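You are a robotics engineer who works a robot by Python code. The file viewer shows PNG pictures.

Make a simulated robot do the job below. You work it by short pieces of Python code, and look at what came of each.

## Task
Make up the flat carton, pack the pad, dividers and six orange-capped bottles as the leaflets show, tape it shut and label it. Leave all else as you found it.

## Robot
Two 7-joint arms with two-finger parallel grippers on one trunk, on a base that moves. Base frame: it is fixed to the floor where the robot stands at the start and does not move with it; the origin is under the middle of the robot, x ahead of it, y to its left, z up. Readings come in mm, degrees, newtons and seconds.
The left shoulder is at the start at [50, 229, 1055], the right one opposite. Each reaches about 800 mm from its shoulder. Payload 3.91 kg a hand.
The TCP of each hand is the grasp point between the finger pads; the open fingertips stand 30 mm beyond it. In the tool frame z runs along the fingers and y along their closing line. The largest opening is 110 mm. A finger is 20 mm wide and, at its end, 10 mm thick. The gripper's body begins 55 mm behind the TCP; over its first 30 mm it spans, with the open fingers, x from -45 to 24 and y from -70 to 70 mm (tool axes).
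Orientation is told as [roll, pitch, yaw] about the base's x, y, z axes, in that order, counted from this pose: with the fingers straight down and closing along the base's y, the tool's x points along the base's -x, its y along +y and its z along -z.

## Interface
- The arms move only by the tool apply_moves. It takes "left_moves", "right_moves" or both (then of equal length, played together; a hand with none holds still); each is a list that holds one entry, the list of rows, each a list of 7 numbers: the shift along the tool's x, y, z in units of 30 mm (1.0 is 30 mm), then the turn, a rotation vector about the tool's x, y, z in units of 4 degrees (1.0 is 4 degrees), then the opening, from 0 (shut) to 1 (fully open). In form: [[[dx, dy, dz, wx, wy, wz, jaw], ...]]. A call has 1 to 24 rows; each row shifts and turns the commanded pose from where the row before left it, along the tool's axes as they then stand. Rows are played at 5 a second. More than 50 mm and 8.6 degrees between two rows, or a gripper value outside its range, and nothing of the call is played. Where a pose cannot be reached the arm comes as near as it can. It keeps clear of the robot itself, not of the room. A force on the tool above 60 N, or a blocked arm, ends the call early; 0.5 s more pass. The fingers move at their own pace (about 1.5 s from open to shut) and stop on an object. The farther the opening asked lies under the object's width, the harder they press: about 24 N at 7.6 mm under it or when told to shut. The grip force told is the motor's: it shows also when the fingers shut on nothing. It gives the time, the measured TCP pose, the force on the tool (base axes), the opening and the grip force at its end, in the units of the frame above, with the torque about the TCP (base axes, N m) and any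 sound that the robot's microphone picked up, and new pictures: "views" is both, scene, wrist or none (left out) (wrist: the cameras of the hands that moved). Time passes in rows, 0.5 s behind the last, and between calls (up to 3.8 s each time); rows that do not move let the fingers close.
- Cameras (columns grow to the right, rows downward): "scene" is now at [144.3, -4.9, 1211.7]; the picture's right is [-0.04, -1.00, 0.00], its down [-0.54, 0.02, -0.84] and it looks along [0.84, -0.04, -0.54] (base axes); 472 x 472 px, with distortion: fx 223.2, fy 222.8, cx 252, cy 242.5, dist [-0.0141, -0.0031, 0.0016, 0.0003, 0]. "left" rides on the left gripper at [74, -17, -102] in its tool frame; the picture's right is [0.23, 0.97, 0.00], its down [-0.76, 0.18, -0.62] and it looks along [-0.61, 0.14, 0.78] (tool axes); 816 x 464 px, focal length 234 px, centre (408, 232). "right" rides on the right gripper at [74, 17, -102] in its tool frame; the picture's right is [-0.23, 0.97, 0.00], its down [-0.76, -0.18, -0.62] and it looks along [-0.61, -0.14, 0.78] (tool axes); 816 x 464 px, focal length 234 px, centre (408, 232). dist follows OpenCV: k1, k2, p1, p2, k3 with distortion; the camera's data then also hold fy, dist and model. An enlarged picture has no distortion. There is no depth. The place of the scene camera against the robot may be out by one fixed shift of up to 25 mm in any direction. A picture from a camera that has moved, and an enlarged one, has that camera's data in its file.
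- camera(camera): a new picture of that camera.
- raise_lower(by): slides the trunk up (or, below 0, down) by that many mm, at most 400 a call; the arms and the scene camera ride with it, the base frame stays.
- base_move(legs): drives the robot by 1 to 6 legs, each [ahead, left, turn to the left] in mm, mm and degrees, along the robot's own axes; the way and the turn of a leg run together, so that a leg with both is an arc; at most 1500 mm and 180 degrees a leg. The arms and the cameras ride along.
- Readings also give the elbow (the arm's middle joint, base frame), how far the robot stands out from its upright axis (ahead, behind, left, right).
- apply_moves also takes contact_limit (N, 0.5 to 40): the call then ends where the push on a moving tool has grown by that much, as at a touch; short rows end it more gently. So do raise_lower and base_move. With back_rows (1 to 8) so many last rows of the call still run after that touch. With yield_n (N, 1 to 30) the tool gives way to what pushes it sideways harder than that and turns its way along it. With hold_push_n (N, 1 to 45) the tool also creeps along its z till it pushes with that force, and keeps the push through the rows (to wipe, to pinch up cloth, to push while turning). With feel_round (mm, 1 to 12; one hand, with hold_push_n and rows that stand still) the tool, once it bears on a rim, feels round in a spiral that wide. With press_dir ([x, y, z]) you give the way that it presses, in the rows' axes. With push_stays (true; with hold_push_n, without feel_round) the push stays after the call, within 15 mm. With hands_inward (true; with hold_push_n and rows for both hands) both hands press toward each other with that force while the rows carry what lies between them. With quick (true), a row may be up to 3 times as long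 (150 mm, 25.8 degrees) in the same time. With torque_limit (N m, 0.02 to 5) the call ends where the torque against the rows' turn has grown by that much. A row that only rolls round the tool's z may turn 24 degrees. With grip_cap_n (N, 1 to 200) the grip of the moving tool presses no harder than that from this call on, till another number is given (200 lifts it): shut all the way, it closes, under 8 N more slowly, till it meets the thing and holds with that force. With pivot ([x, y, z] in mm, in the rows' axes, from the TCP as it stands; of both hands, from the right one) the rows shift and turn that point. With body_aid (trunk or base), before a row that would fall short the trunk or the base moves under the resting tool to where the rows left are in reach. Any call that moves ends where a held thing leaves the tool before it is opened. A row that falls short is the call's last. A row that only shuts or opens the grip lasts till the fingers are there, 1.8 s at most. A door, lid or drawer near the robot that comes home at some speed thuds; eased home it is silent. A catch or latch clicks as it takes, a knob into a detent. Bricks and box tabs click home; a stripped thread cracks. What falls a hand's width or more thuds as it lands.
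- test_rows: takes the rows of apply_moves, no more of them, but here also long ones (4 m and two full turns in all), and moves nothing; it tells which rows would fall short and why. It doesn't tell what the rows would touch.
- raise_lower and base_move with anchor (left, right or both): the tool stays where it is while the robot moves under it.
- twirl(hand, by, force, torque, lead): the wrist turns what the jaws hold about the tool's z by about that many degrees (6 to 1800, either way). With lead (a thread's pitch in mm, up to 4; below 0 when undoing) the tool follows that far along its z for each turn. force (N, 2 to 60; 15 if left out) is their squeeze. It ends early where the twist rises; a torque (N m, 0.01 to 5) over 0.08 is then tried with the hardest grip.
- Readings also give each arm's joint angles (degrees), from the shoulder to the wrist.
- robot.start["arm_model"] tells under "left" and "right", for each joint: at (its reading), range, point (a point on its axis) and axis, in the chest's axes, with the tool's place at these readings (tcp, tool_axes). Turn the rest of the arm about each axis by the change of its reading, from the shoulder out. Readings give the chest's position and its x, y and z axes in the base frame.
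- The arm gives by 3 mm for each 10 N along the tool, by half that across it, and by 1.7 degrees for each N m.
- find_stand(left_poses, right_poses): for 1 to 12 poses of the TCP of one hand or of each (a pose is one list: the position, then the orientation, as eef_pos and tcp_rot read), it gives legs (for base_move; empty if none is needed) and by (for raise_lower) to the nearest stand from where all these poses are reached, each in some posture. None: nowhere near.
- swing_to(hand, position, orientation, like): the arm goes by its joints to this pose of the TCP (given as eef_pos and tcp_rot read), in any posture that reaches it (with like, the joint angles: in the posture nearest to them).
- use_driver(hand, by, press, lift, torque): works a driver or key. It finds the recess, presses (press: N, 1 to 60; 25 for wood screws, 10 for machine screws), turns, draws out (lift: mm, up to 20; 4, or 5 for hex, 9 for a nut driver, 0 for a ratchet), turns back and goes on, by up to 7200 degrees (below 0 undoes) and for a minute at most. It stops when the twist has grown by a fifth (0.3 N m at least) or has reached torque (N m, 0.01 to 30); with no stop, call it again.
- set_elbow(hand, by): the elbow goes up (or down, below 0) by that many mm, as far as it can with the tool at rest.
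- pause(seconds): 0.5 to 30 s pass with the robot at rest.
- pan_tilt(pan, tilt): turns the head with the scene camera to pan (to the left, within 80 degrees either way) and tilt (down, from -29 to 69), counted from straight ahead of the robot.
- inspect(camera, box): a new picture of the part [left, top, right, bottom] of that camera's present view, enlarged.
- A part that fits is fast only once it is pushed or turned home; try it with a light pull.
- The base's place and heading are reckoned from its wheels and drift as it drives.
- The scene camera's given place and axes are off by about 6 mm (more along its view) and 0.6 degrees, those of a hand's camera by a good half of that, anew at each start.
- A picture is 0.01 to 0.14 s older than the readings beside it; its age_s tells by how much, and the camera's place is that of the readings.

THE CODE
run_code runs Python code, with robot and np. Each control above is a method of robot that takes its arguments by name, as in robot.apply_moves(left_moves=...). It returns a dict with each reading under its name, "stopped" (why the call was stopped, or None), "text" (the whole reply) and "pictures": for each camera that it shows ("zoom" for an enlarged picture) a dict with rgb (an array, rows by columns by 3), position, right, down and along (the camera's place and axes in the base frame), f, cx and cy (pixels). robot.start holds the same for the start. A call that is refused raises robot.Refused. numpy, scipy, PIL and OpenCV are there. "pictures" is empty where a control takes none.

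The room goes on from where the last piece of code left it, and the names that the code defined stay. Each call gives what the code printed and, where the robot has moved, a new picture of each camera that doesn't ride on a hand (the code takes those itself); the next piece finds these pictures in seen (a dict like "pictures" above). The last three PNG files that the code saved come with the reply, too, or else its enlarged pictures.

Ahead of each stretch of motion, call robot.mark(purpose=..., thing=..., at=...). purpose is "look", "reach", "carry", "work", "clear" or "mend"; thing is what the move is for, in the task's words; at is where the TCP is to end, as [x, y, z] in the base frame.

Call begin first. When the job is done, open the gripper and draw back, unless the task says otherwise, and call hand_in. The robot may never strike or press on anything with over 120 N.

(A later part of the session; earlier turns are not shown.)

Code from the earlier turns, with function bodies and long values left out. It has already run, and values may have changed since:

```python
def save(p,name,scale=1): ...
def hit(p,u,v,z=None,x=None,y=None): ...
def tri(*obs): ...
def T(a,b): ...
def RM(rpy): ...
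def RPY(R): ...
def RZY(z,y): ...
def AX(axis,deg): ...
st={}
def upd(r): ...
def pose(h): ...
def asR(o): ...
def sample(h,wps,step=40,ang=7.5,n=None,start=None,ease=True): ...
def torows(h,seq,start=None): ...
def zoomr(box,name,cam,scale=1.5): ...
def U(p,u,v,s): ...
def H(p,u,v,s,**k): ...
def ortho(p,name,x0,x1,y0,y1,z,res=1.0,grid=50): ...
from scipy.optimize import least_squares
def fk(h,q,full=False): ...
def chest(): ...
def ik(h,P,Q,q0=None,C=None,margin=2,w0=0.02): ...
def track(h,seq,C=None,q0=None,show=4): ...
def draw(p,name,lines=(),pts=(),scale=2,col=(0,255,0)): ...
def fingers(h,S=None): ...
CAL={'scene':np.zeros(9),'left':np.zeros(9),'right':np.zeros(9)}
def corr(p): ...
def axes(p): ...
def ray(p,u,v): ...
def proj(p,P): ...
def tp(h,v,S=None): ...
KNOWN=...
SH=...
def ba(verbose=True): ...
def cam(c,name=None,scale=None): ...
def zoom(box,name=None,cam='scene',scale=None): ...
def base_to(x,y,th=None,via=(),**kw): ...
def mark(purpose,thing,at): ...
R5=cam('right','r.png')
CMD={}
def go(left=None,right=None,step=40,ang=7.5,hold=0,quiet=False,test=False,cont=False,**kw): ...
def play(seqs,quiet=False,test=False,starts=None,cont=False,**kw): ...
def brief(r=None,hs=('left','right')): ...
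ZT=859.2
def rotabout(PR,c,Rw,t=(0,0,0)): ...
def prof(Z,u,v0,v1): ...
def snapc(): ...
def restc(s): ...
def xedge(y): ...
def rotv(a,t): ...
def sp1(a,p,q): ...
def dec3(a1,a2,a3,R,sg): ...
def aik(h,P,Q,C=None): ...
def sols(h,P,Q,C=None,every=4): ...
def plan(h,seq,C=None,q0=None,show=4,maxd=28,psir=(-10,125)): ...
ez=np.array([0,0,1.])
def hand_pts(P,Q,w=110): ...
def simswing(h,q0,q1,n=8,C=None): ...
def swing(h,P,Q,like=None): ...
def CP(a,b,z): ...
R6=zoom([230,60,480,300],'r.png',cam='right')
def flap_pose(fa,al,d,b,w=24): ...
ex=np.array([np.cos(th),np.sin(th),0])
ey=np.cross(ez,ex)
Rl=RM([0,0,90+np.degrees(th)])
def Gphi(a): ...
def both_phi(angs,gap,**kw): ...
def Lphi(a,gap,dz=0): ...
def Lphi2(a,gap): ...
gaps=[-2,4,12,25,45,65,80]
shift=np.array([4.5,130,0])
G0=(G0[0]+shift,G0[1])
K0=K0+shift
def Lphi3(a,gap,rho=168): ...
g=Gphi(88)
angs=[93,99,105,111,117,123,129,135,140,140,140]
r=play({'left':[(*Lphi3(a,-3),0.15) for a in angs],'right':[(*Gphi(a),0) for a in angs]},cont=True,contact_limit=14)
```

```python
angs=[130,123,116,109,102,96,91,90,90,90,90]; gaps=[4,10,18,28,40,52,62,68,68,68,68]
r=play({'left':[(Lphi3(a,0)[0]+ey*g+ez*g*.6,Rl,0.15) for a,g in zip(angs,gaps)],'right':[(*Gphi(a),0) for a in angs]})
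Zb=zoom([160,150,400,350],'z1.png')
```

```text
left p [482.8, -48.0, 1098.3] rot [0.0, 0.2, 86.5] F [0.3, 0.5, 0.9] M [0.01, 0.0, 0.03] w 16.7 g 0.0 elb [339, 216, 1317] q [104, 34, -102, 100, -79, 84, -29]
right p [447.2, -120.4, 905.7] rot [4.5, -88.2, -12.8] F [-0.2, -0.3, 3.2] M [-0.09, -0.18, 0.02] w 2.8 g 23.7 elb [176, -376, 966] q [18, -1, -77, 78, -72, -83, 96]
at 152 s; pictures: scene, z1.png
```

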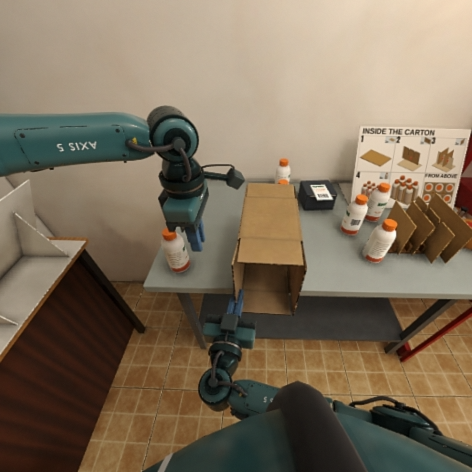

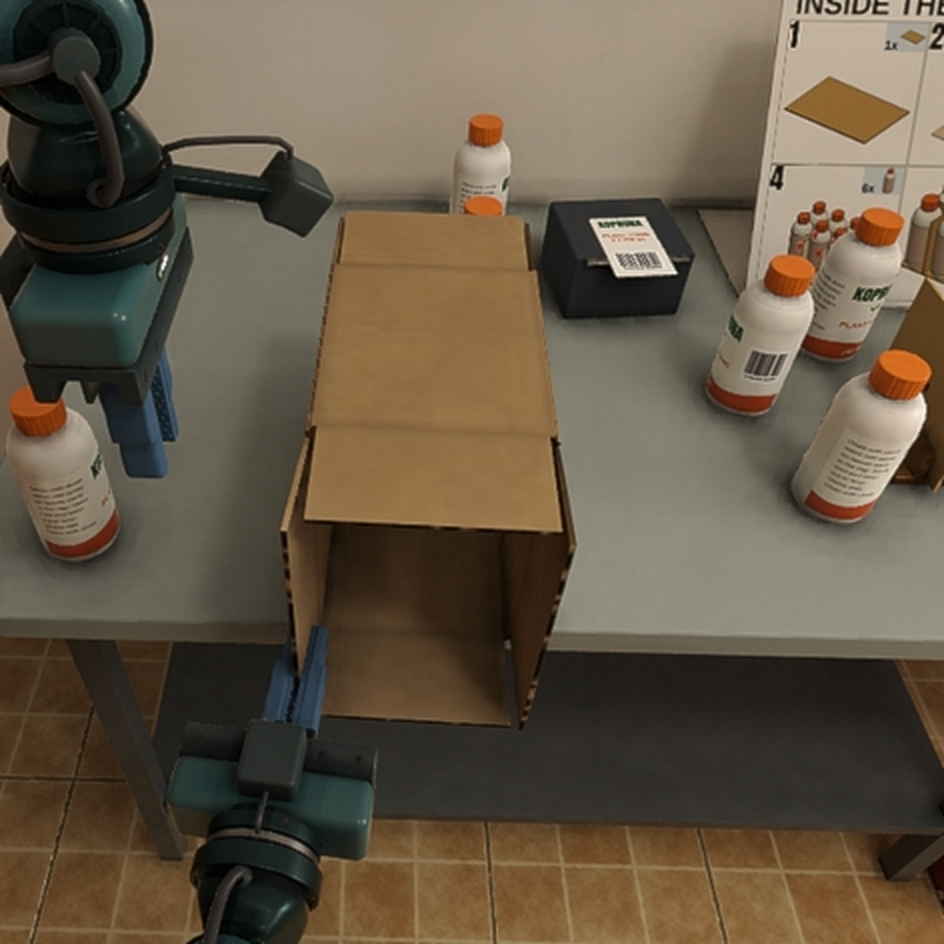

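```python
print(st['trunk travel left (down, up)'])
gp,gR=CMD['right']
def carry_pose(p_deg,P,yaw=0): return (np.array(P,float),AX(ez,yaw)@AX(ey,p_deg)@gR)
wps=[carry_pose(0,gp+[0,-5,25]),carry_pose(30,[455,-135,1040],1),carry_pose(60,[450,-150,1135],2),carry_pose(90,[440,-160,1175],3.4)]
seq=sample('right',wps,start=CMD['right'],step=35,ang=6)
plan('right',seq,q0=st['right_joint angles'],show=3)
go(right=wps,cont=True,test=True,step=35,ang=6)
rel=[gR.T@(K0+ex*a+ey*b+ez*c-gp) for a in(-67,232) for b in(4,-137) for c in(-4,204)]
print([int((np.array(rel)@s[1].T+s[0])[:,2].min()) for s in seq])
```

```text
[-478.0, 25.0]
0 [ 446. -128.  930.] q [ 20   1 -79  85 -68 -85  92] m 24 elb [ 184. -390.  967.] wr [ 258. -100.  937.]
3 [ 451. -131.  985.] q [ 31   3 -80 101 -42 -97  77] m 17 elb [ 237. -400.  993.] wr [ 271. -105. 1040.]
6 [ 455. -135. 1040.] q [  89   -1 -112  110   33 -103  121] m 11 elb [ 384. -379. 1246.] wr [ 295. -111. 1140.]
9 [ 452. -142. 1088.] q [ 104    3 -108  111   59  -90  116] m 24 elb [ 377. -399. 1329.] wr [ 324. -121. 1226.]
12 [ 450. -150. 1135.] q [ 111    8 -102  106   81  -86  101] m 29 elb [ 364. -425. 1367.] wr [ 362. -131. 1302.]
15 [ 445. -155. 1155.] q [ 114    9 -101   98  100  -85   88] m 30 elb [ 358. -432. 1382.] wr [ 403. -137. 1339.]
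18 [ 440. -160. 1175.] q [ 116    8 -102   88  117  -89   75] m 25 elb [ 355. -428. 1389.] wr [ 447. -143. 1364.]
min margin 4 
every row is in reach
[883, 877, 870, 865, 860, 857, 855, 852, 850, 850, 852, 855, 861, 859, 860, 863, 868, 876, 885]
at 152 s; pictures: scene
```

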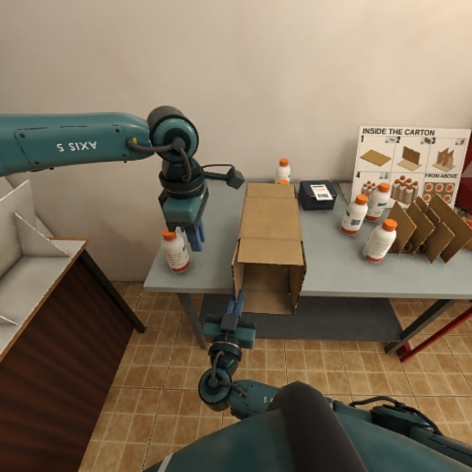

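```python
wps=[carry_pose(0,gp+[5,-10,35]),carry_pose(30,[490,-190,1075],1),carry_pose(60,[490,-205,1165],2),carry_pose(90,[470,-200,1185],3.4)]
seq=sample('right',wps,start=CMD['right'],step=35,ang=6)
m,_=plan('right',seq,q0=st['right_joint angles'],show=3)
print([int((np.array(rel)@s[1].T+s[0])[:,2].min()) for s in seq])
lw=[([470,60,1130],RM([0,0,88]),0.05),([450,130,1180],RM([0,0,90]),0.05)]
r=go(right=wps,cont=True,test=True,step=35,ang=6)
if m>8 and 'every row' in r['text']:
    mark('carry','carton',[592,-160,1146])
    go(left=lw[:1],step=35,quiet=True)
    r=go(left=lw[1:],right=wps,cont='right',step=35,ang=6)
    S9=cam('scene','s.png'); R7=cam('right','r.png')
```

```text
0 [ 449. -128.  922.] q [ 20   1 -78  83 -69 -85  93] m 23 elb [ 183. -388.  967.] wr [ 261. -100.  929.]
3 [ 464. -152.  985.] q [ 24   5 -73 102 -53 -88  75] m 27 elb [ 204. -412.  975.] wr [ 280. -125. 1024.]
6 [ 484. -180. 1052.] q [  68   13  -93  114    5 -108   95] m 6 elb [ 357. -454. 1139.] wr [ 316. -156. 1138.]
9 [ 490. -195. 1105.] q [ 107   13 -111  115   53  -87  113] m 27 elb [ 369. -452. 1341.] wr [ 350. -173. 1232.]
12 [ 490. -202. 1150.] q [ 115   17 -106  109   77  -82   96] m 33 elb [ 352. -473. 1379.] wr [ 388. -183. 1309.]
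15 [ 483. -203. 1172.] q [ 118   16 -105  100   97  -82   82] m 32 elb [ 345. -472. 1394.] wr [ 425. -185. 1352.]
18 [ 473. -201. 1182.] q [ 118   14 -105   90  113  -87   71] m 27 elb [ 346. -459. 1397.] wr [ 464. -184. 1371.]
19 [ 470. -200. 1185.] q [ 118   13 -106   86  118  -89   68] m 25 elb [ 347. -454. 1397.] wr [ 477. -183. 1374.]
min margin 7 
[876, 893, 891, 889, 887, 887, 888, 890, 886, 883, 882, 883, 886, 891, 886, 884, 883, 885, 889, 895]
every row is in reach
at 152 s; pictures: scene
```

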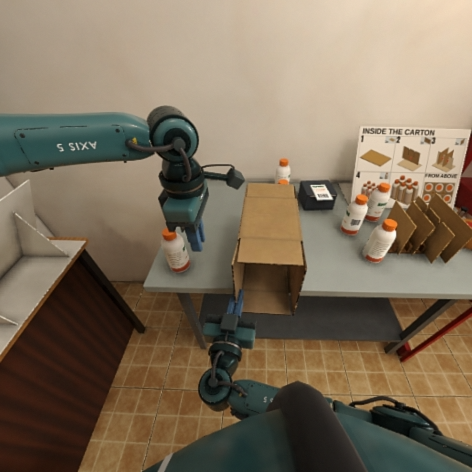

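```python
wps=[carry_pose(0,gp+[5,-10,35],2),carry_pose(30,[490,-190,1075],14),carry_pose(60,[490,-205,1165],10),carry_pose(90,[470,-200,1185],3.4)]
seq=sample('right',wps,start=CMD['right'],step=35,ang=6)
m,_=plan('right',seq,q0=st['right_joint angles'],show=30)
r=go(right=wps,cont=True,test=True,step=35,ang=6)
if m>8 and 'every row' in r['text']:
    mark('carry','carton',[592,-160,1146])
    go(left=lw[:1],step=35,quiet=True)
    r=go(left=lw[1:],right=wps,cont='right',step=35,ang=6)
    S9=cam('scene','s.png'); R7=cam('right','r.png')
```

```text
0 [ 449. -128.  922.] q [ 20   1 -78  84 -69 -84  93] m 24 elb [ 183. -391.  966.] wr [ 260. -103.  929.]
19 [ 470. -200. 1185.] q [ 118   13 -106   86  118  -89   68] m 25 elb [ 347. -454. 1397.] wr [ 477. -183. 1374.]
min margin 18 
every row is in reach
left p [450.0, 131.7, 1178.1] rot [-0.3, 0.2, 90.0] F [-0.1, 0.0, -0.8] M [0.03, 0.03, -0.01] w 5.0 g 0.0 elb [220, 324, 1326] q [116, 63, -102, 106, -76, 97, -47]
right p [472.3, -200.7, 1183.3] rot [-4.9, 2.1, 0.2] F [0.9, 0.3, -1.4] M [0.08, 0.0, 0.01] w 2.8 g 24.2 elb [381, -449, 1265] q [90, 12, -69, 86, 90, -116, 74]
at 158 s; pictures: scene, s.png, r.png
```

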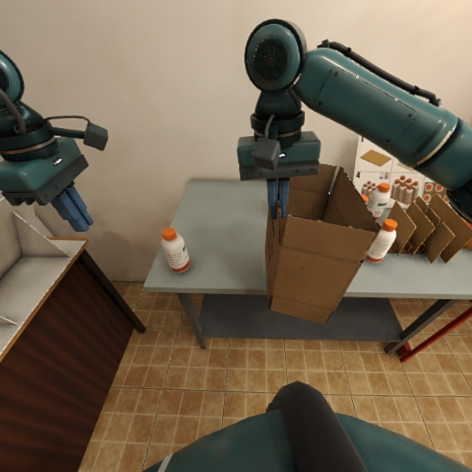

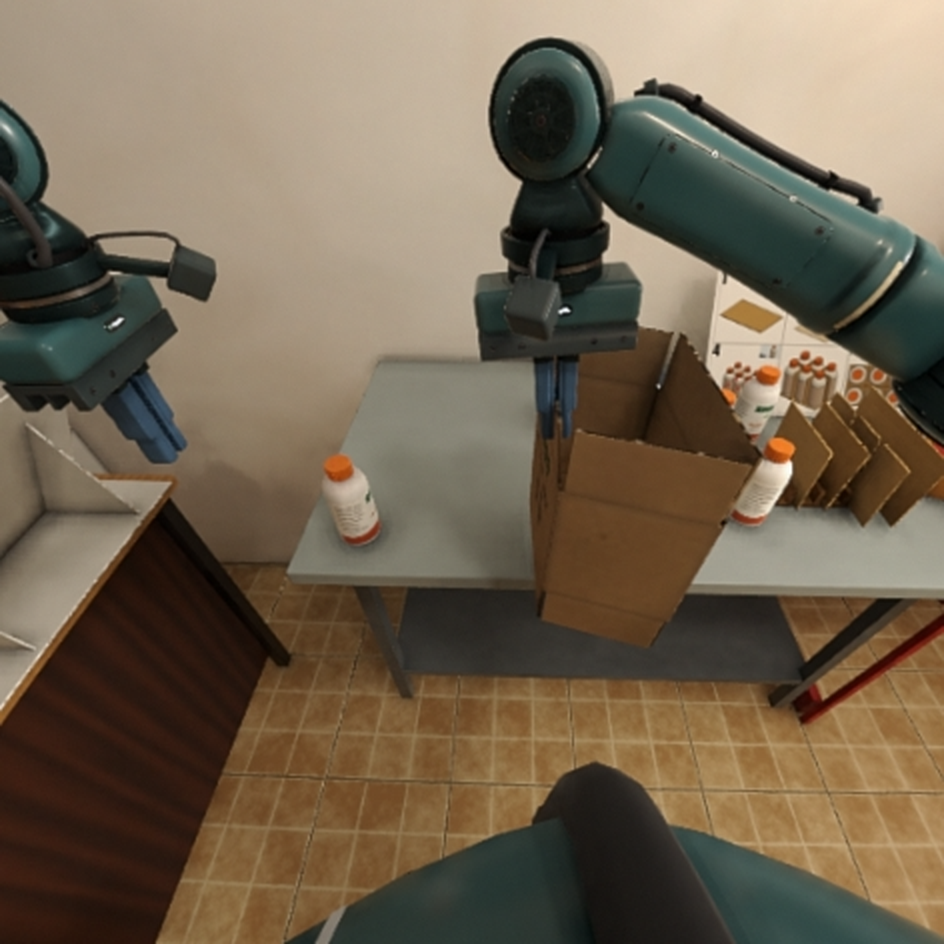

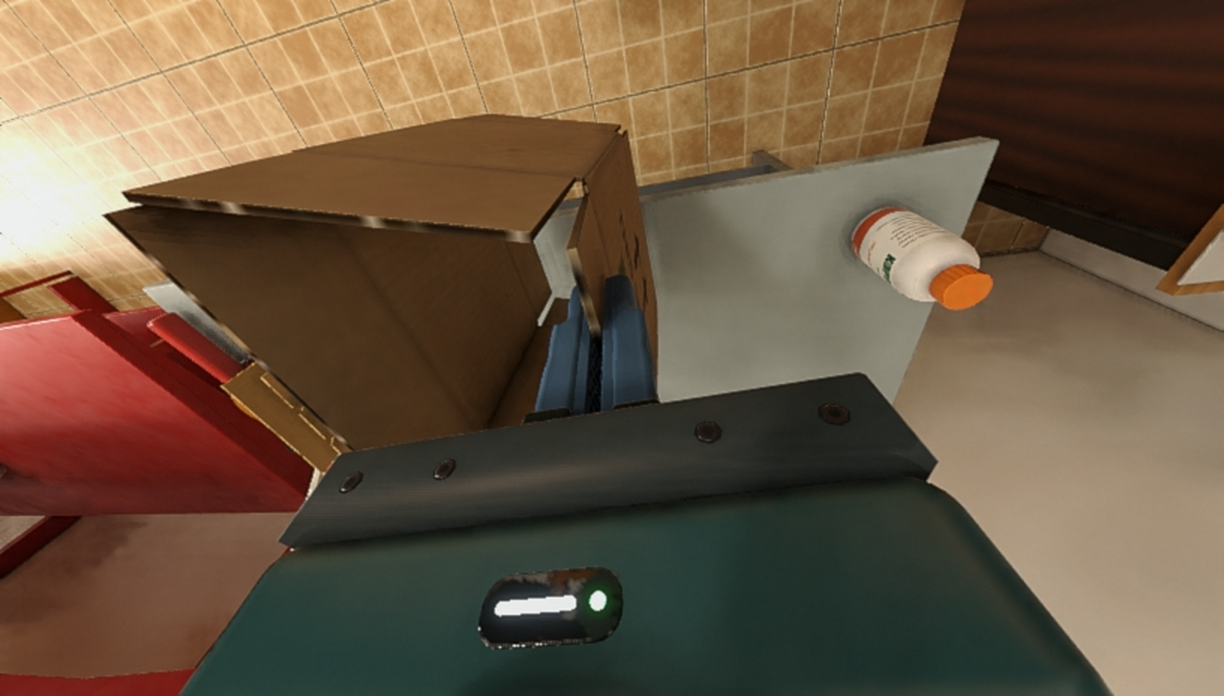

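```python
Zb=zoom([250,150,400,330],'z1.png')
a=tri(U(S9,576,430,2),U(R7,531,236,1.5)); b=tri(U(S9,757,462,2),U(R7,124,193,1.5)); print(a,b)
c=tri(U(S9,541,618,2),U(R7,617,124,1.5)); d=tri(U(S9,651,646,2),U(R7,484,114,1.5)); print(c,d)
v=b[0]-a[0]; print('short dir',np.degrees(np.arctan2(v[1],v[0])),np.linalg.norm(v))
z=a[0][2]+4; e,f=H(S9,762,455,2,z=z),H(S9,682,333,2,z=z); v=f-e; print(e,f,np.degrees(np.arctan2(v[1],v[0])),np.linalg.norm(v))
```

```text
(array([ 430.8, -211.2, 1187.2]), [0.2, 0.2]) (array([ 396.2, -336.5, 1183.2]), [2.1, 2.1])
(array([ 429. , -203.8,  902.1]), [2.5, 2.5]) (array([ 395.1, -328.4,  897.1]), [0.2, 0.2])
short dir -105.44084142522328 130.13205300962238
[ 397.1 -338.7 1191.2] [ 583.7 -335.9 1191.2] 0.8841066561036001 186.61005660702259
at 158 s; pictures: z1.png
```

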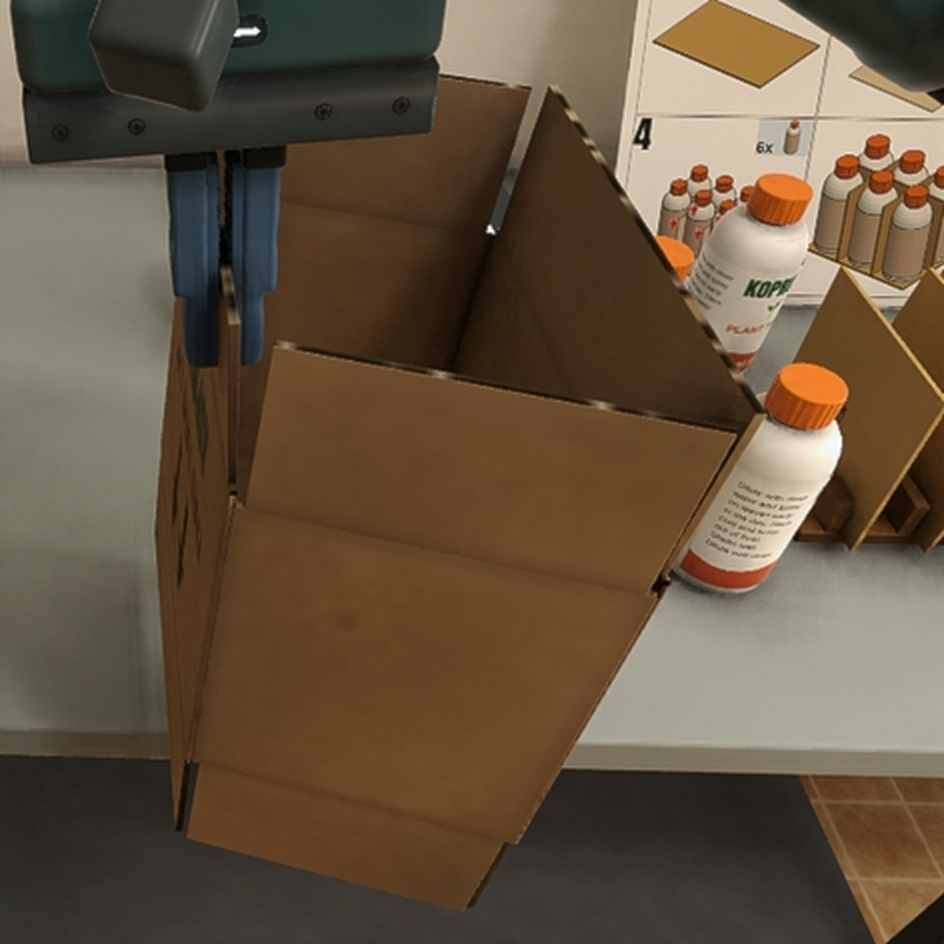

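```python
upd(robot.set_elbow(hand='right',by=70))
base_to(235,-240,0)
p,R=pose('right'); R2_=AX([1,0,0],-1.4)@AX(ez,4)@R
# centre of tube relative to tcp
crel=AX(ez,4)@(np.array([513,-273,0])-np.array([472.3,-200.7,0])); tgt=np.array([640,-240,0])-crel; print(tgt)
go(right=[([tgt[0],tgt[1],p[2]-15],R2_),([tgt[0],tgt[1],p[2]-30],R2_)],step=30)
r=go(right=[([tgt[0],tgt[1],p[2]-52],R2_)],step=3,cont=True,contact_limit=3)
S9=cam('scene','s.png')
```

```text
left p [662.3, 64.4, 1177.6] rot [-0.3, 0.2, 90.1] F [-0.4, -0.2, 0.1] M [0.0, 0.03, 0.02] w 5.0 g 0.1 elb [430, 254, 1323] q [116, 63, -102, 107, -76, 97, -47]
right p [684.5, -267.6, 1183.8] rot [-4.5, 2.4, 0.4] F [-1.5, 0.5, -1.4] M [0.1, 0.17, 0.02] w 2.8 g 24.5 elb [580, -529, 1333] q [104, 15, -88, 86, 104, -102, 72]
base [235.8, -242.9, 0.0] chest [238.1, -241.9, 1258.5]
[ 594.4 -170.7    0. ]
right p [590.4, -171.3, 1154.7] rot [-6.2, 2.3, 4.2] F [-0.4, 0.5, -0.6] M [0.02, 0.02, -0.01] w 2.8 g 23.4 elb [592, -453, 1327] q [103, 0, -88, 92, 106, -98, 88]
STOPPED: stopped in row 3 (right hand): the force on the tool changed by as much as was asked; the commanded pose now l
right p [593.7, -169.6, 1150.4] rot [-6.1, 2.1, 4.3] F [0.0, -0.1, 0.6] M [0.06, -0.08, -0.03] w 2.8 g 23.7 elb [588, -452, 1328] q [103, 0, -88, 92, 105, -98, 88]
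at 164 s; pictures: scene, s.png
```

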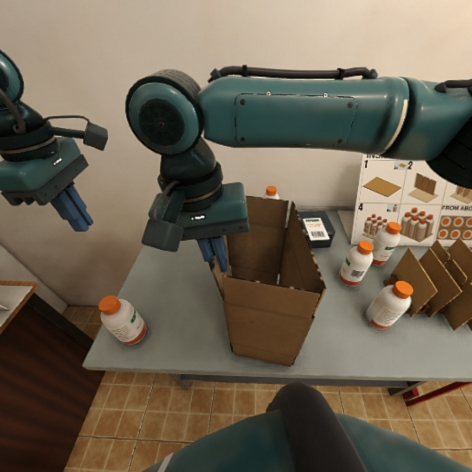

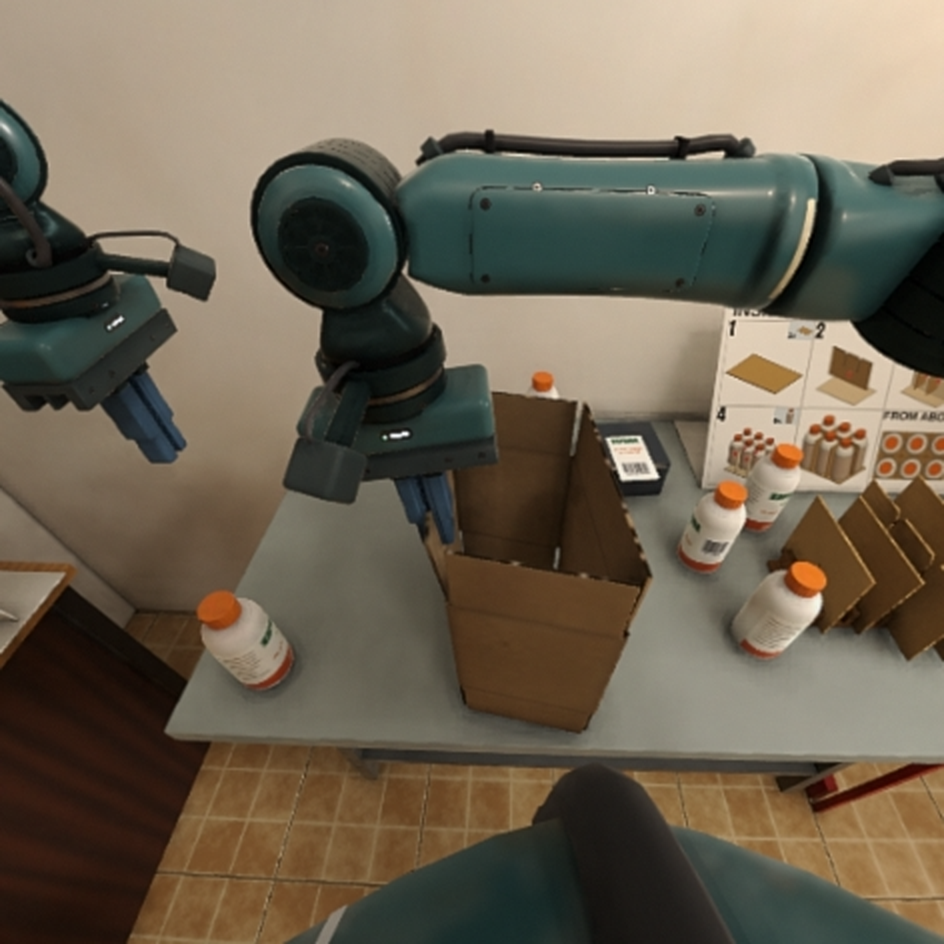

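```python
p,R=pose('right')
mark('clear','carton',[520,-290,1215])
go(right=[(p+[0,0,-1],R,0.0),(p+[0,-2,-1],R,0.2)],hold=1,quiet=True)
Rn=AX([1,0,0],15)@RM([0,0,88]); Rf=AX([1,0,0],-15)@RM([0,0,88])
go(right=[(p+[0,0,55],R,0.2),([520,-330,1215],Rn,0.0)],step=35)
S9=cam('scene','s.png'); L7=cam('left','l.png'); R7=cam('right','r.png')
```

```text
right p [519.8, -330.4, 1215.3] rot [0.2, -15.2, 88.2] F [0.3, 0.5, 0.9] M [-0.02, 0.02, 0.06] w 0.0 g 16.6 elb [537, -658, 1282] q [94, 40, -60, 132, 113, -96, 8]
at 168 s; pictures: scene, s.png, l.png, r.png
```

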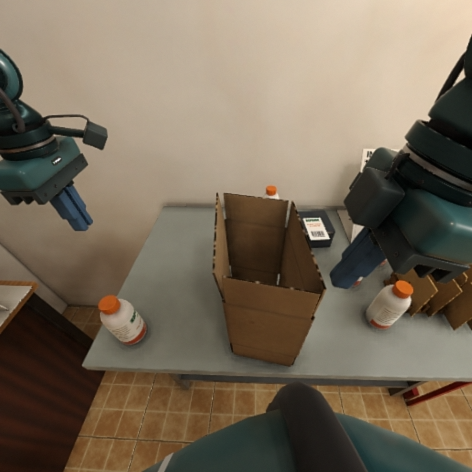

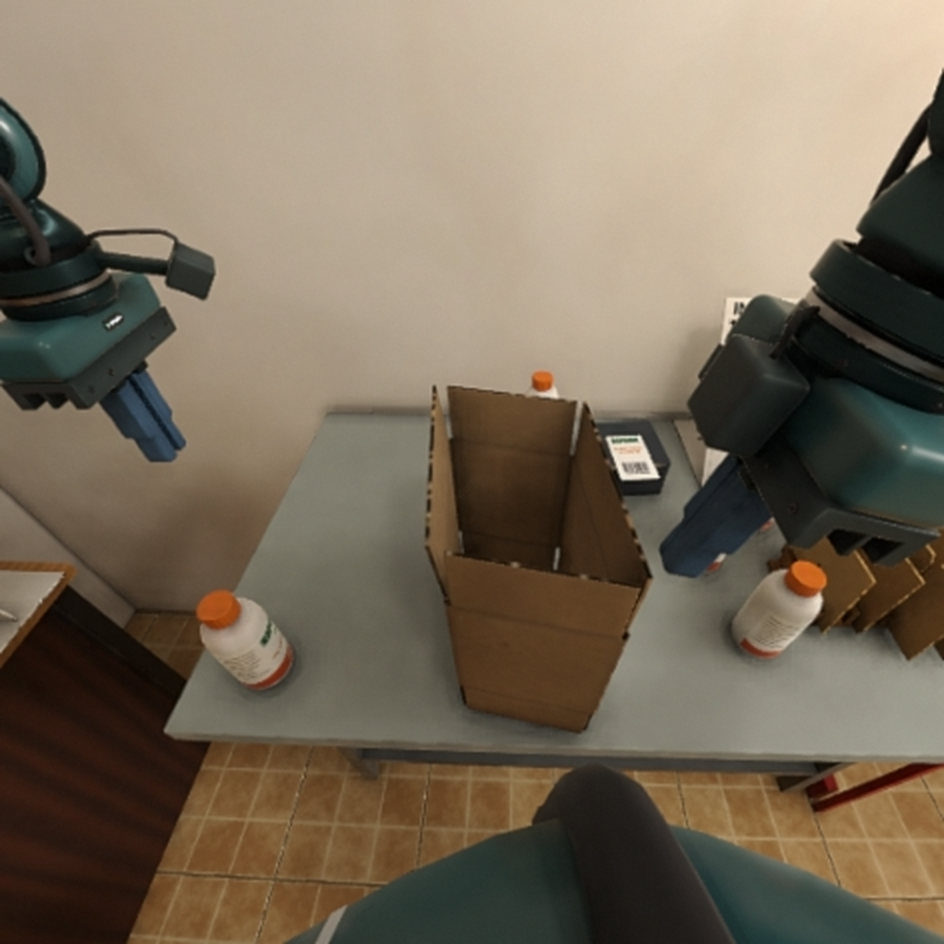

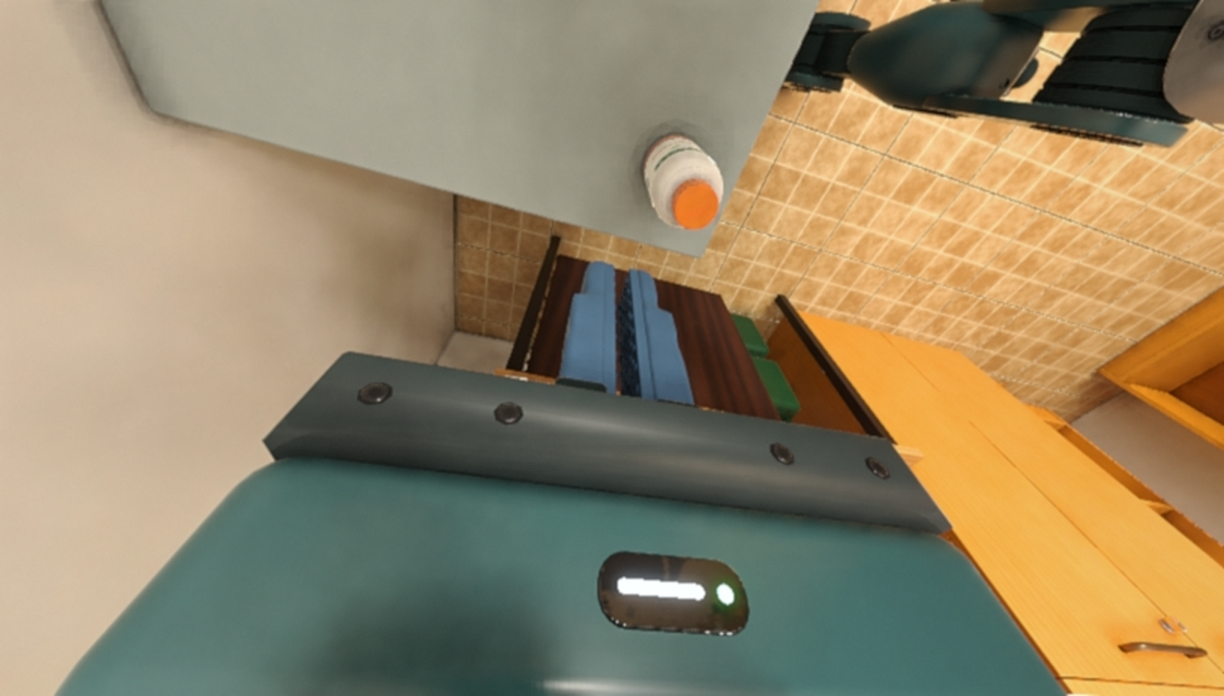

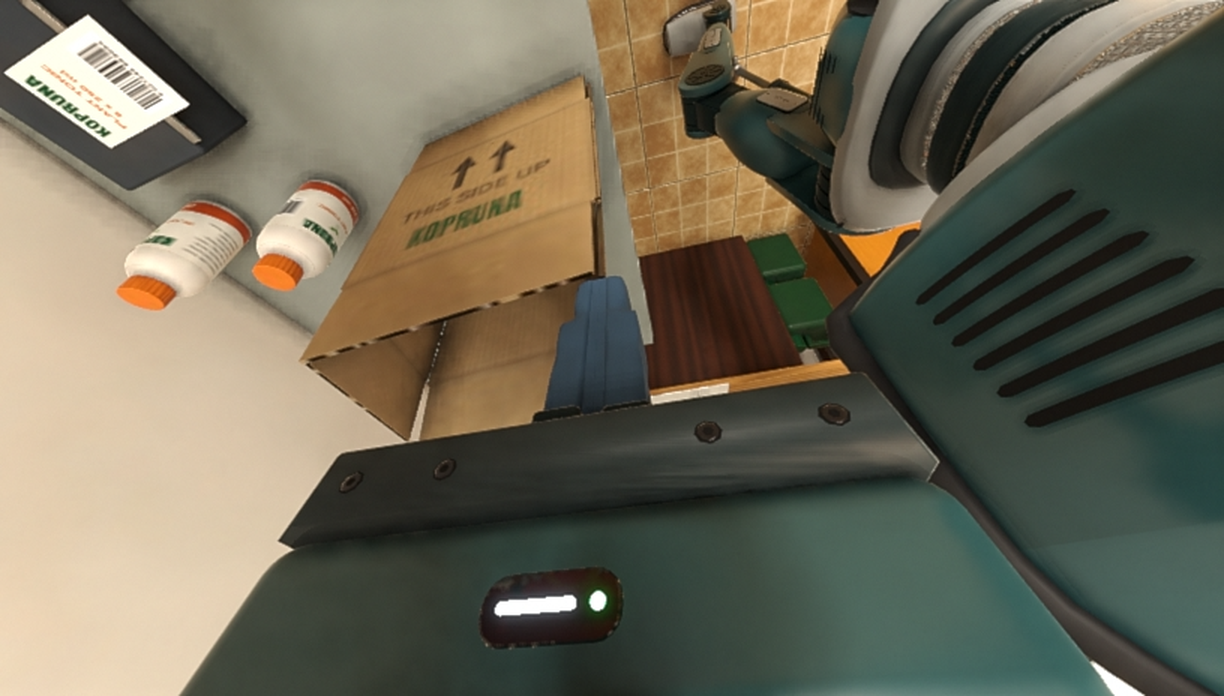

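```python
Zb=zoom([180,180,380,380],'z1.png'); Zr=zoom([180,30,440,300],'r.png',cam='right')
```

```text
at 168 s; pictures: z1.png, r.png
```

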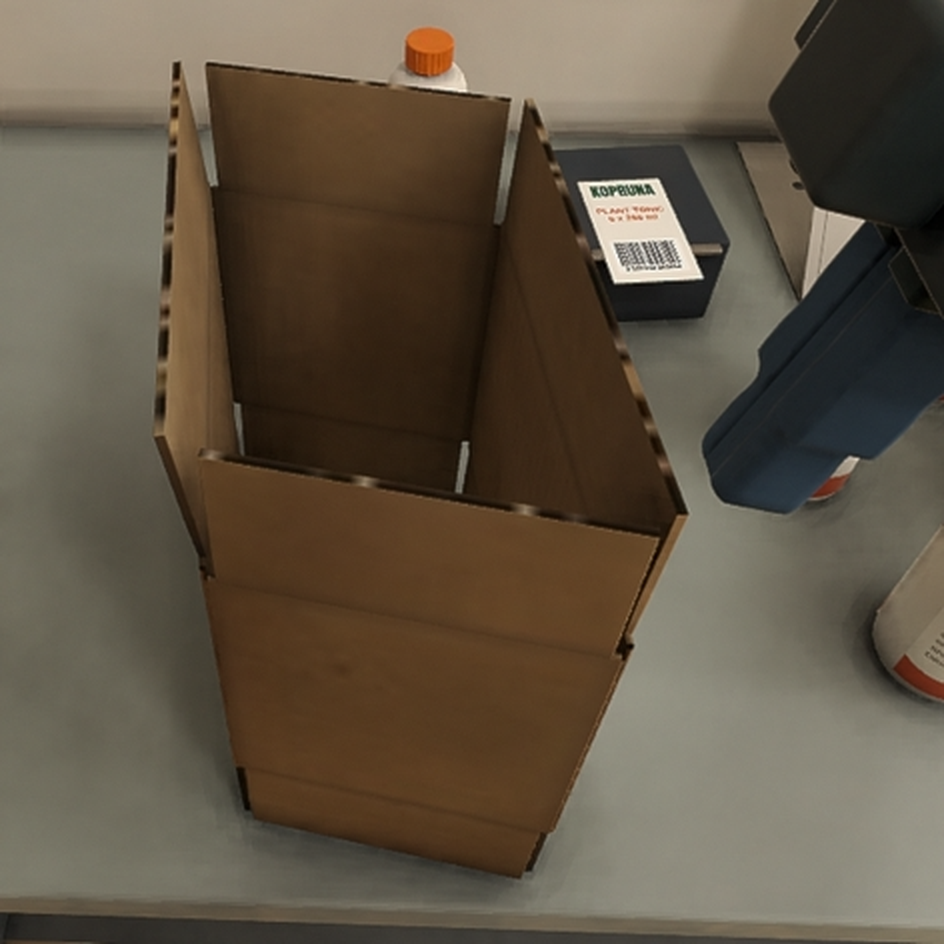

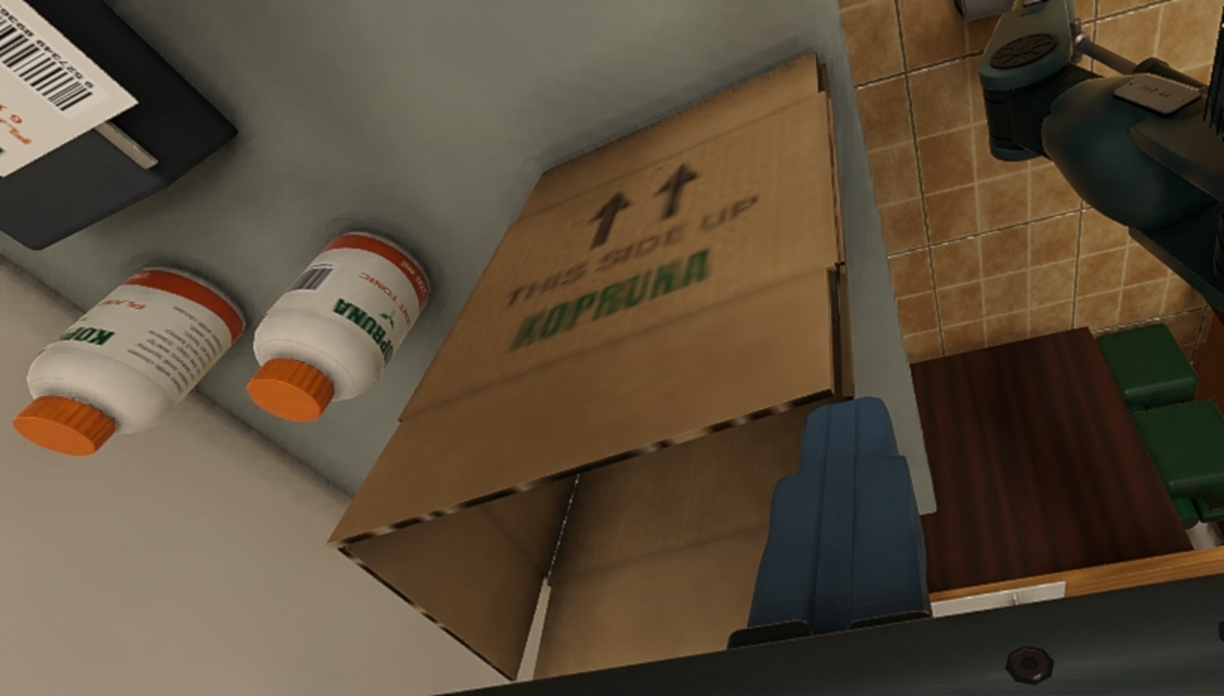

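```python
print('R long near tip',tri(U(Zb,688,515,2),U(Zr,832,389,1.5)),'far tip',tri(U(Zb,535,100,2),U(Zr,327,543,1.5)))
print('R long crease near',tri(U(Zb,632,637,2),U(Zr,827,268,1.5)))
print('far short tip R',tri(U(Zb,510,99,2),U(Zr,337,549,1.5)),'L',tri(U(Zb,207,63,2),U(Zr,512,680,1.5)))
print('foot R near',tri(U(Zb,532,871,2),U(Zr,814,54,1.5)))
for z in(1150,1153): 
    print(z,'near short tips',H(Zb,199,459,2,z=z),H(Zb,658,538,2,z=z),'far',H(Zb,207,63,2,z=z),H(Zb,510,99,2,z=z))
print('L long tips',H(Zb,154,435,2,z=1155),H(Zb,173,62,2,z=1155))
print('near crease',H(Zb,213,576,2,z=1088),H(Zb,615,655,2,z=1088))
```

```text
R long near tip (array([ 525.5, -315.9, 1161.8]), [0.1, 0.1]) far tip (array([ 713.8, -301.2, 1162. ]), [0.8, 0.8])
R long crease near (array([ 525.2, -314. , 1096. ]), [0.5, 0.5])
far short tip R (array([ 721.4, -292.9, 1157.4]), [0.8, 0.8]) L (array([ 746.9, -170. , 1157.3]), [1.3, 1.3])
foot R near (array([ 526.2, -313.2,  867.2]), [0.8, 0.8])
1150 near short tips [ 552.5 -183.9 1150. ] [ 525.9 -310.7 1150. ] far [ 761.  -168.2 1150. ] [ 733.6 -295.3 1150. ]
1153 near short tips [ 550.3 -184.3 1153. ] [ 524.  -309.7 1153. ] far [ 756.2 -168.8 1153. ] [ 729.2 -294.4 1153. ]
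L long tips [ 557.4 -170.9 1155. ] [ 753.9 -154.9 1155. ]
near crease [ 550.6 -182.8 1088. ] [ 522.8 -310.1 1088. ]
at 168 s; pictures: none, as the robot has not moved
```

```python
draw(Zb,'z1.png',fingers('right'))
Zl=zoom([30,165,120,245]); draw(Zl,'z2.png',fingers('left'))
draw(Zr,'r.png',fingers('right'),scale=1.5)
print(st['chest position'],st['chest axes'],Zb['position'])
```

```text
[238.2, -243.1, 1256.3] [[1.0, 0.0002, 0.0001], [-0.0002, 1.0, 0.0002], [-0.0001, -0.0002, 1.0]] [ 370.1 -242.4 1390. ]
at 168 s; pictures: z1.png, z2.png, r.png
```

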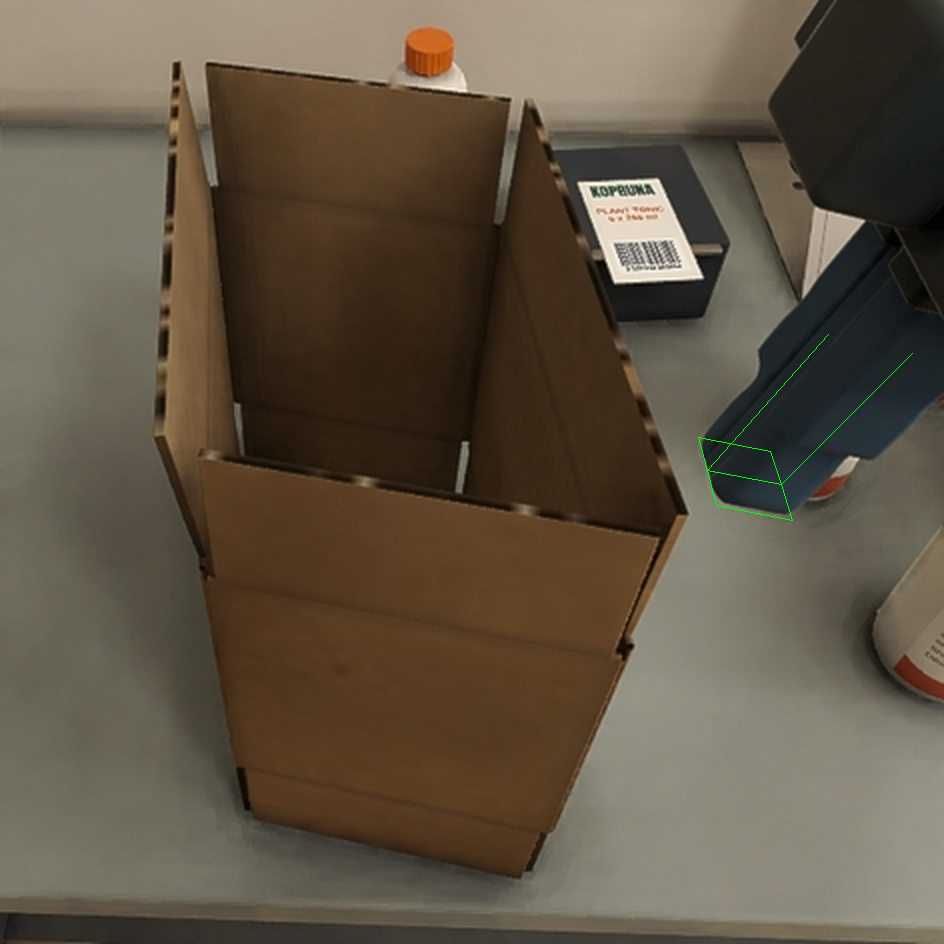

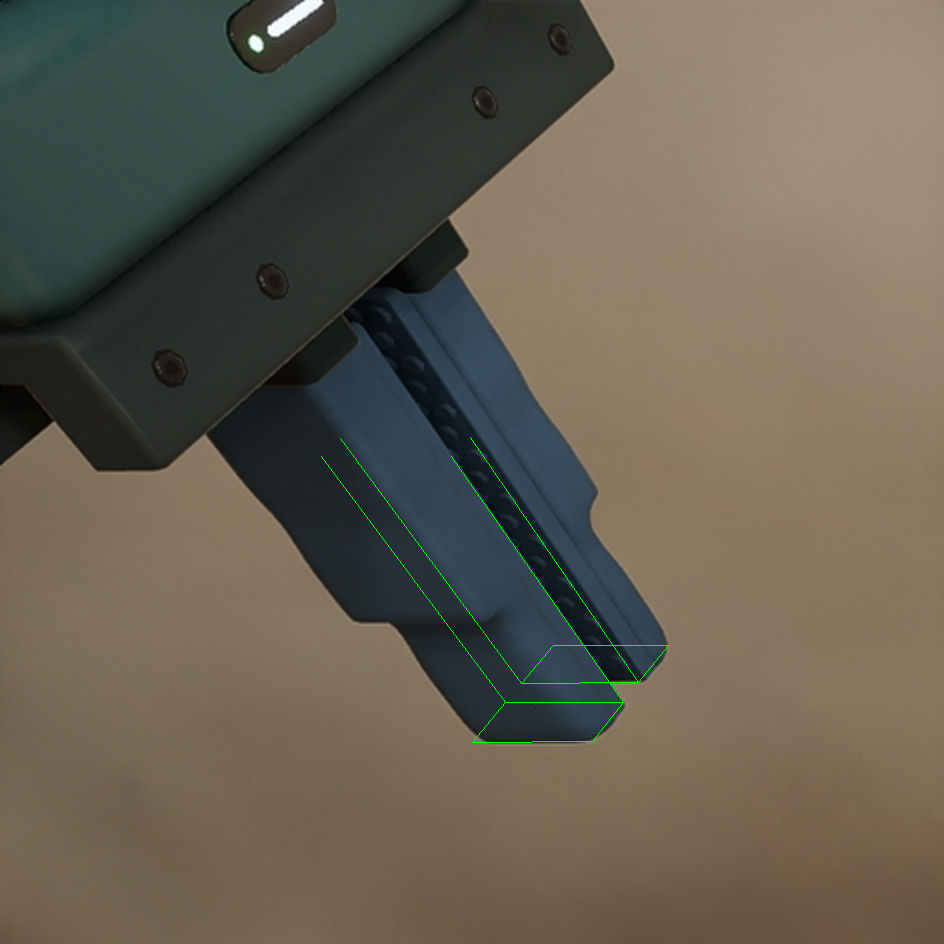

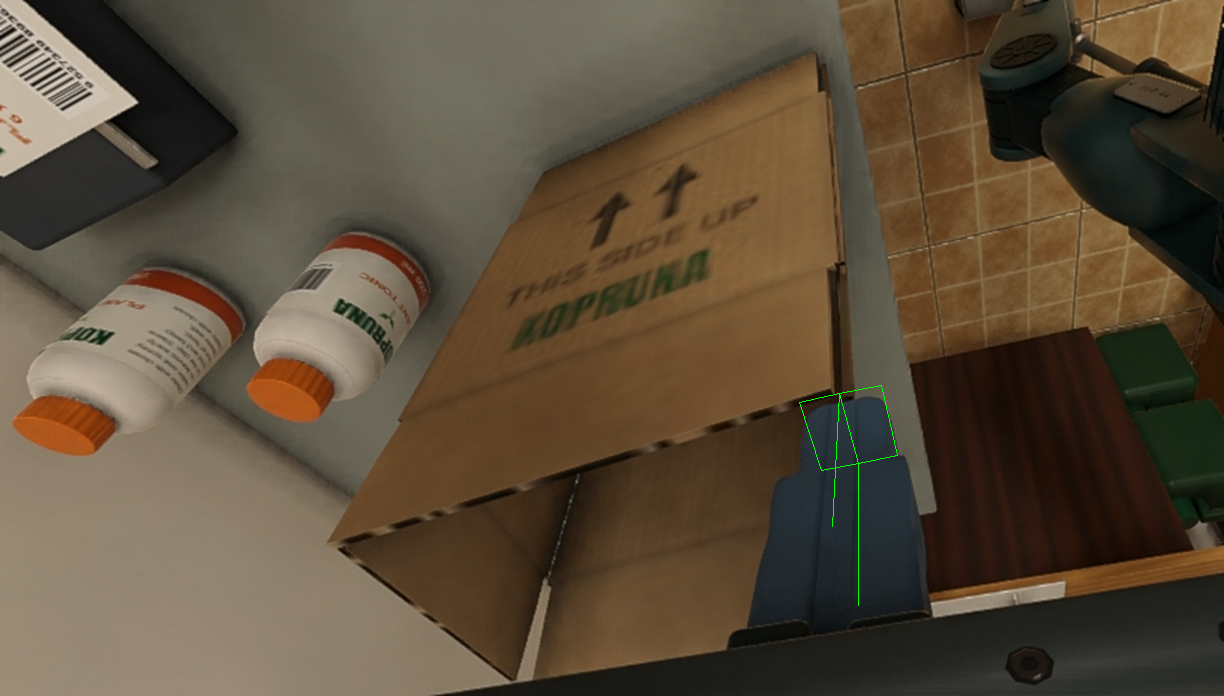

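```python
for P in (Zr,R7,R5,R6):
    S=P['S']; R=RM(S['right_tcp_rot']); print(R.T@(P['position']-np.array(S['right_eef_pos'])),np.round(R.T@axes(P)[:,2],4).tolist())
KNOWN+=[(U(Zl,624,704,2),tp('left',(10,2.5,30)),.7),(U(Zl,639,682,2),tp('left',(10,-2.5,30)),.7),(U(Zr,842,402,1.5),tp('right',(9.5,0,30)),.7),(U(Zb,710,474,2),tp('right',(-10,0,30)),1.0)]
SH.update({'c1':[U(Zb,688,515,2),U(Zr,832,389,1.5)],'c2':[U(Zb,535,100,2),U(Zr,327,543,1.5)],'c3':[U(Zb,632,637,2),U(Zr,827,268,1.5)],'c4':[U(Zb,510,99,2),U(Zr,337,549,1.5)],'c5':[U(Zb,207,63,2),U(Zr,512,680,1.5)],'foot':[U(Zb,532,871,2),U(Zr,814,54,1.5)],'capC2':[U(Zb,430,36,2),U(Zr,58,426,1.5)]})
ZC={'foot':ZT}
def ba(verbose=True):
    def setc(x):
        CAL['scene']=x[:9].copy(); CAL['left']=np.r_[x[9:15],0,0,0]; CAL['right']=np.r_[x[15:21],0,0,0]
    def res(x):
        setc(x); out=[]
        for o,P,s in KNOWN:
            a,d=ray(*o); v=P-a; out+=list((v-d*(v@d))/s)
        for k,obs in SH.items():
            P,_=tri(*obs)
            if k in ZC: out.append((P[2]-ZC[k])/1.5)
            for o in obs:
                a,d=ray(*o); v=P-a; out+=list((v-d*(v@d))/1.0)
        pr=np.r_[4,4,6,.5,.5,.5,15,15,15,[2,2,3,.35,.35,.35]*2]
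        return np.r_[out,x/pr]
    x0=np.r_[CAL['scene'],CAL['left'][:6],CAL['right'][:6]]
    s=least_squares(res,x0,loss='soft_l1'); setc(s.x)
    if verbose:
        for k in CAL: print(k,np.round(CAL[k],2).tolist())
        print([round(float(np.linalg.norm(np.cross(P-ray(*o)[0],ray(*o)[1]))),1) for o,P,_ in KNOWN])
        for k,obs in SH.items(): print(k,*tri(*obs))
ba()
```

```text
[  73.9   17.9 -101.9] [-0.6062, -0.14, 0.7829]
[  73.9   17.9 -101.9] [-0.6062, -0.14, 0.7829]
[  74.2   17.9 -101.7] [-0.6076, -0.1429, 0.7813]
[  73.2   16.9 -100.6] [-0.6064, -0.1396, 0.7828]
scene [-0.81, 2.03, 0.74, -0.35, 0.19, 0.16, 4.44, 18.65, 9.8]
left [-0.36, 1.48, 3.58, -0.27, 0.21, -0.04, 0.0, 0.0, 0.0]
right [3.41, 0.51, 1.25, 0.26, -0.08, -0.35, 0.0, 0.0, 0.0]
[0.2, 0.5, 1.5, 0.1, 0.2, 0.2, 0.2, 0.4, 0.4, 0.3, 0.3, 1.0, 0.7, 0.4, 0.4, 0.7, 1.4, 0.5]
s1 far [ 766.7 -628.8  984.7] [0.6, 0.6]
s1 near [ 635.7 -624.7  984.2] [0.3, 0.3]
s2 near [ 633.8 -678.4  984.9] [0.2, 0.2]
s2 far [ 762.5 -682.2  984.9] [0.5, 0.5]
long near [ 599.4 -713.6  985.2] [0.1, 0.1]
long far [ 796.6 -720.4  984.6] [0.3, 0.3]
long near b [ 599.7 -718.6  864.1] [0.1, 0.1]
pad near [ 598.1 -767.6  994.9] [0.2, 0.2]
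pad far [ 794.  -774.6  993.9] [0.1, 0.1]
pad near b [ 598.6 -763.6  863.9] [0.1, 0.1]
leaf2 BR [ 892.1 -984.8  855.4] [0.7, 0.7]
roller [ 828.3 -956.7  905.7] [0.9, 0.9]
hub [ 714.9 -910.9  910.1] [0.3, 0.3]
lab1 [ 853.9 -459.6  927.3] [0.0, 0.0]
lab2 [ 850.  -401.1  927.9] [0.5, 0.5]
leaf2 TL [1051.1 -563.3 1120.6] [0.0, 0.0]
leaf2 base [1090.3 -563.4  859.9] [0.4, 0.4]
leaf2 grid [ 965.7 -704.3  979.9] [0.2, 0.2]
pad pic [ 990.7 -698.3 1024. ] [0.1, 0.1]
capD [ 759.4 -508.9 1000.9] [1.1, 1.1]
leaf1 TL [ 730.3  -26.8 1123.8] [0.3, 0.3]
c1 [ 525.8 -315.7 1161.4] [0.1, 0.1]
c2 [ 716.  -301.3 1161.4] [0.1, 0.1]
c3 [ 525.8 -313.9 1094.6] [0.6, 0.6]
c4 [ 723.7 -293.  1156.7] [0.2, 0.2]
c5 [ 749.6 -169.4 1156.6] [0.3, 0.3]
foot [ 527.9 -313.3  859.6] [1.9, 1.9]
capC2 [1029.  -290.6  996.8] [2.6, 2.6]
at 168 s; pictures: none, as the robot has not moved
```

```python
nl,nr=H(Zb,199,459,2,z=1155.5),H(Zb,658,538,2,z=1155.5); fl,fr=H(Zb,207,63,2,z=1155.5),H(Zb,510,99,2,z=1155.5); print(nl,nr,fl,fr)
Nc=(nl+nr)/2; Fc=(fl+fr)/2; e1=Fc-Nc; print(np.linalg.norm(e1)); e1/=np.linalg.norm(e1); e2=np.cross(ez,e1); yaw=np.degrees(np.arctan2(e1[1],e1[0])); O=(Nc+Fc)/2; O[2]=0; print(O,yaw)
ZS=1089.5; ZL=1093.5
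def foldpt(hinge,ein,beta,rho,tout=1.5):
    b=np.radians(beta); return hinge+rho*(np.sin(b)*ein+np.cos(b)*ez)+tout*(-np.cos(b)*ein+np.sin(b)*ez)
Rn=AX(e1,15)@RM([0,0,90+yaw]); Rf=AX(e1,-15)@RM([0,0,90+yaw])
def nearP(b,gap=0): return (foldpt(O-e1*102-e2*11+ez*ZS,e1,b,52,1.5+gap)-Rn@np.array([9,-9,30]),Rn,0.0)
def farP(b,gap=0): return (foldpt(O+e1*102+e2*11+ez*ZS,-e1,b,52,1.5+gap)-Rf@np.array([-9,9,30]),Rf,0.0)
lw=[([755,-100,1215],Rf,0),(farP(0,12)[0]+[0,20,25],Rf,0),farP(0,10)]; rw=[(nearP(0,14)[0]+[0,-15,35],Rn,0),nearP(0,10)]
bs=[0,10,20,30,40,50,60,70,80]
plan('left',sample('left',lw)+[farP(b) for b in bs],q0=st['left_joint angles'],show=4); plan('right',sample('right',rw)+[nearP(b) for b in bs],q0=st['right_joint angles'],show=4)
go(left=lw+[farP(b) for b in bs[::2]],right=rw+[nearP(b) for b in bs[::2]],test=True);
```

```text
[ 549.  -184.  1155.5] [ 522.7 -308.4 1155.5] [ 751.9 -169.1 1155.5] [ 725.  -293.3 1155.5]
203.1719469409897
[ 637.1 -238.7    0. ] 4.2287314286342275
0 [ 681.   31. 1185.] q [ 127   55 -117  103  -67   88  -47] m 26 elb [ 445.  231. 1366.] wr [ 679.   42. 1375.]
4 [ 755. -100. 1215.] q [ 119   34 -108   82  -57   81  -42] m 34 elb [ 525.  146. 1379.] wr [ 751.  -51. 1399.]
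8 [ 759. -220. 1173.] q [ 113   18 -106   77  -59   74  -32] m 40 elb [ 568.   65. 1366.] wr [ 755. -171. 1356.]
12 [ 722. -222. 1167.] q [ 113   22 -106   87  -62   71  -25] m 41 elb [ 561.   82. 1369.] wr [ 719. -173. 1350.]
16 [ 699. -224. 1140.] q [ 109   24 -102   95  -68   70  -19] m 44 elb [ 565.   95. 1346.] wr [ 695. -175. 1324.]
17 [ 696. -224. 1131.] q [ 108   24 -103   96  -69   69  -18] m 44 elb [ 566.   96. 1342.] wr [ 693. -175. 1315.]
min margin 27 
0 [ 516. -302. 1212.] q [ 93  33 -61 130 110 -96  10] m 13 elb [ 557. -626. 1279.] wr [ 517. -351. 1395.]
4 [ 535. -256. 1172.] q [ 92  26 -70 125 101 -91   7] m 18 elb [ 575. -592. 1271.] wr [ 538. -305. 1356.]
8 [ 566. -254. 1155.] q [ 91  27 -74 120  99 -88   0] m 23 elb [ 573. -595. 1267.] wr [ 570. -303. 1339.]
11 [ 578. -253. 1131.] q [ 89  27 -78 119  96 -86  -2] m 24 elb [ 573. -597. 1256.] wr [ 582. -302. 1315.]
min margin 14 
every row is in reach
at 168 s; pictures: scene
```

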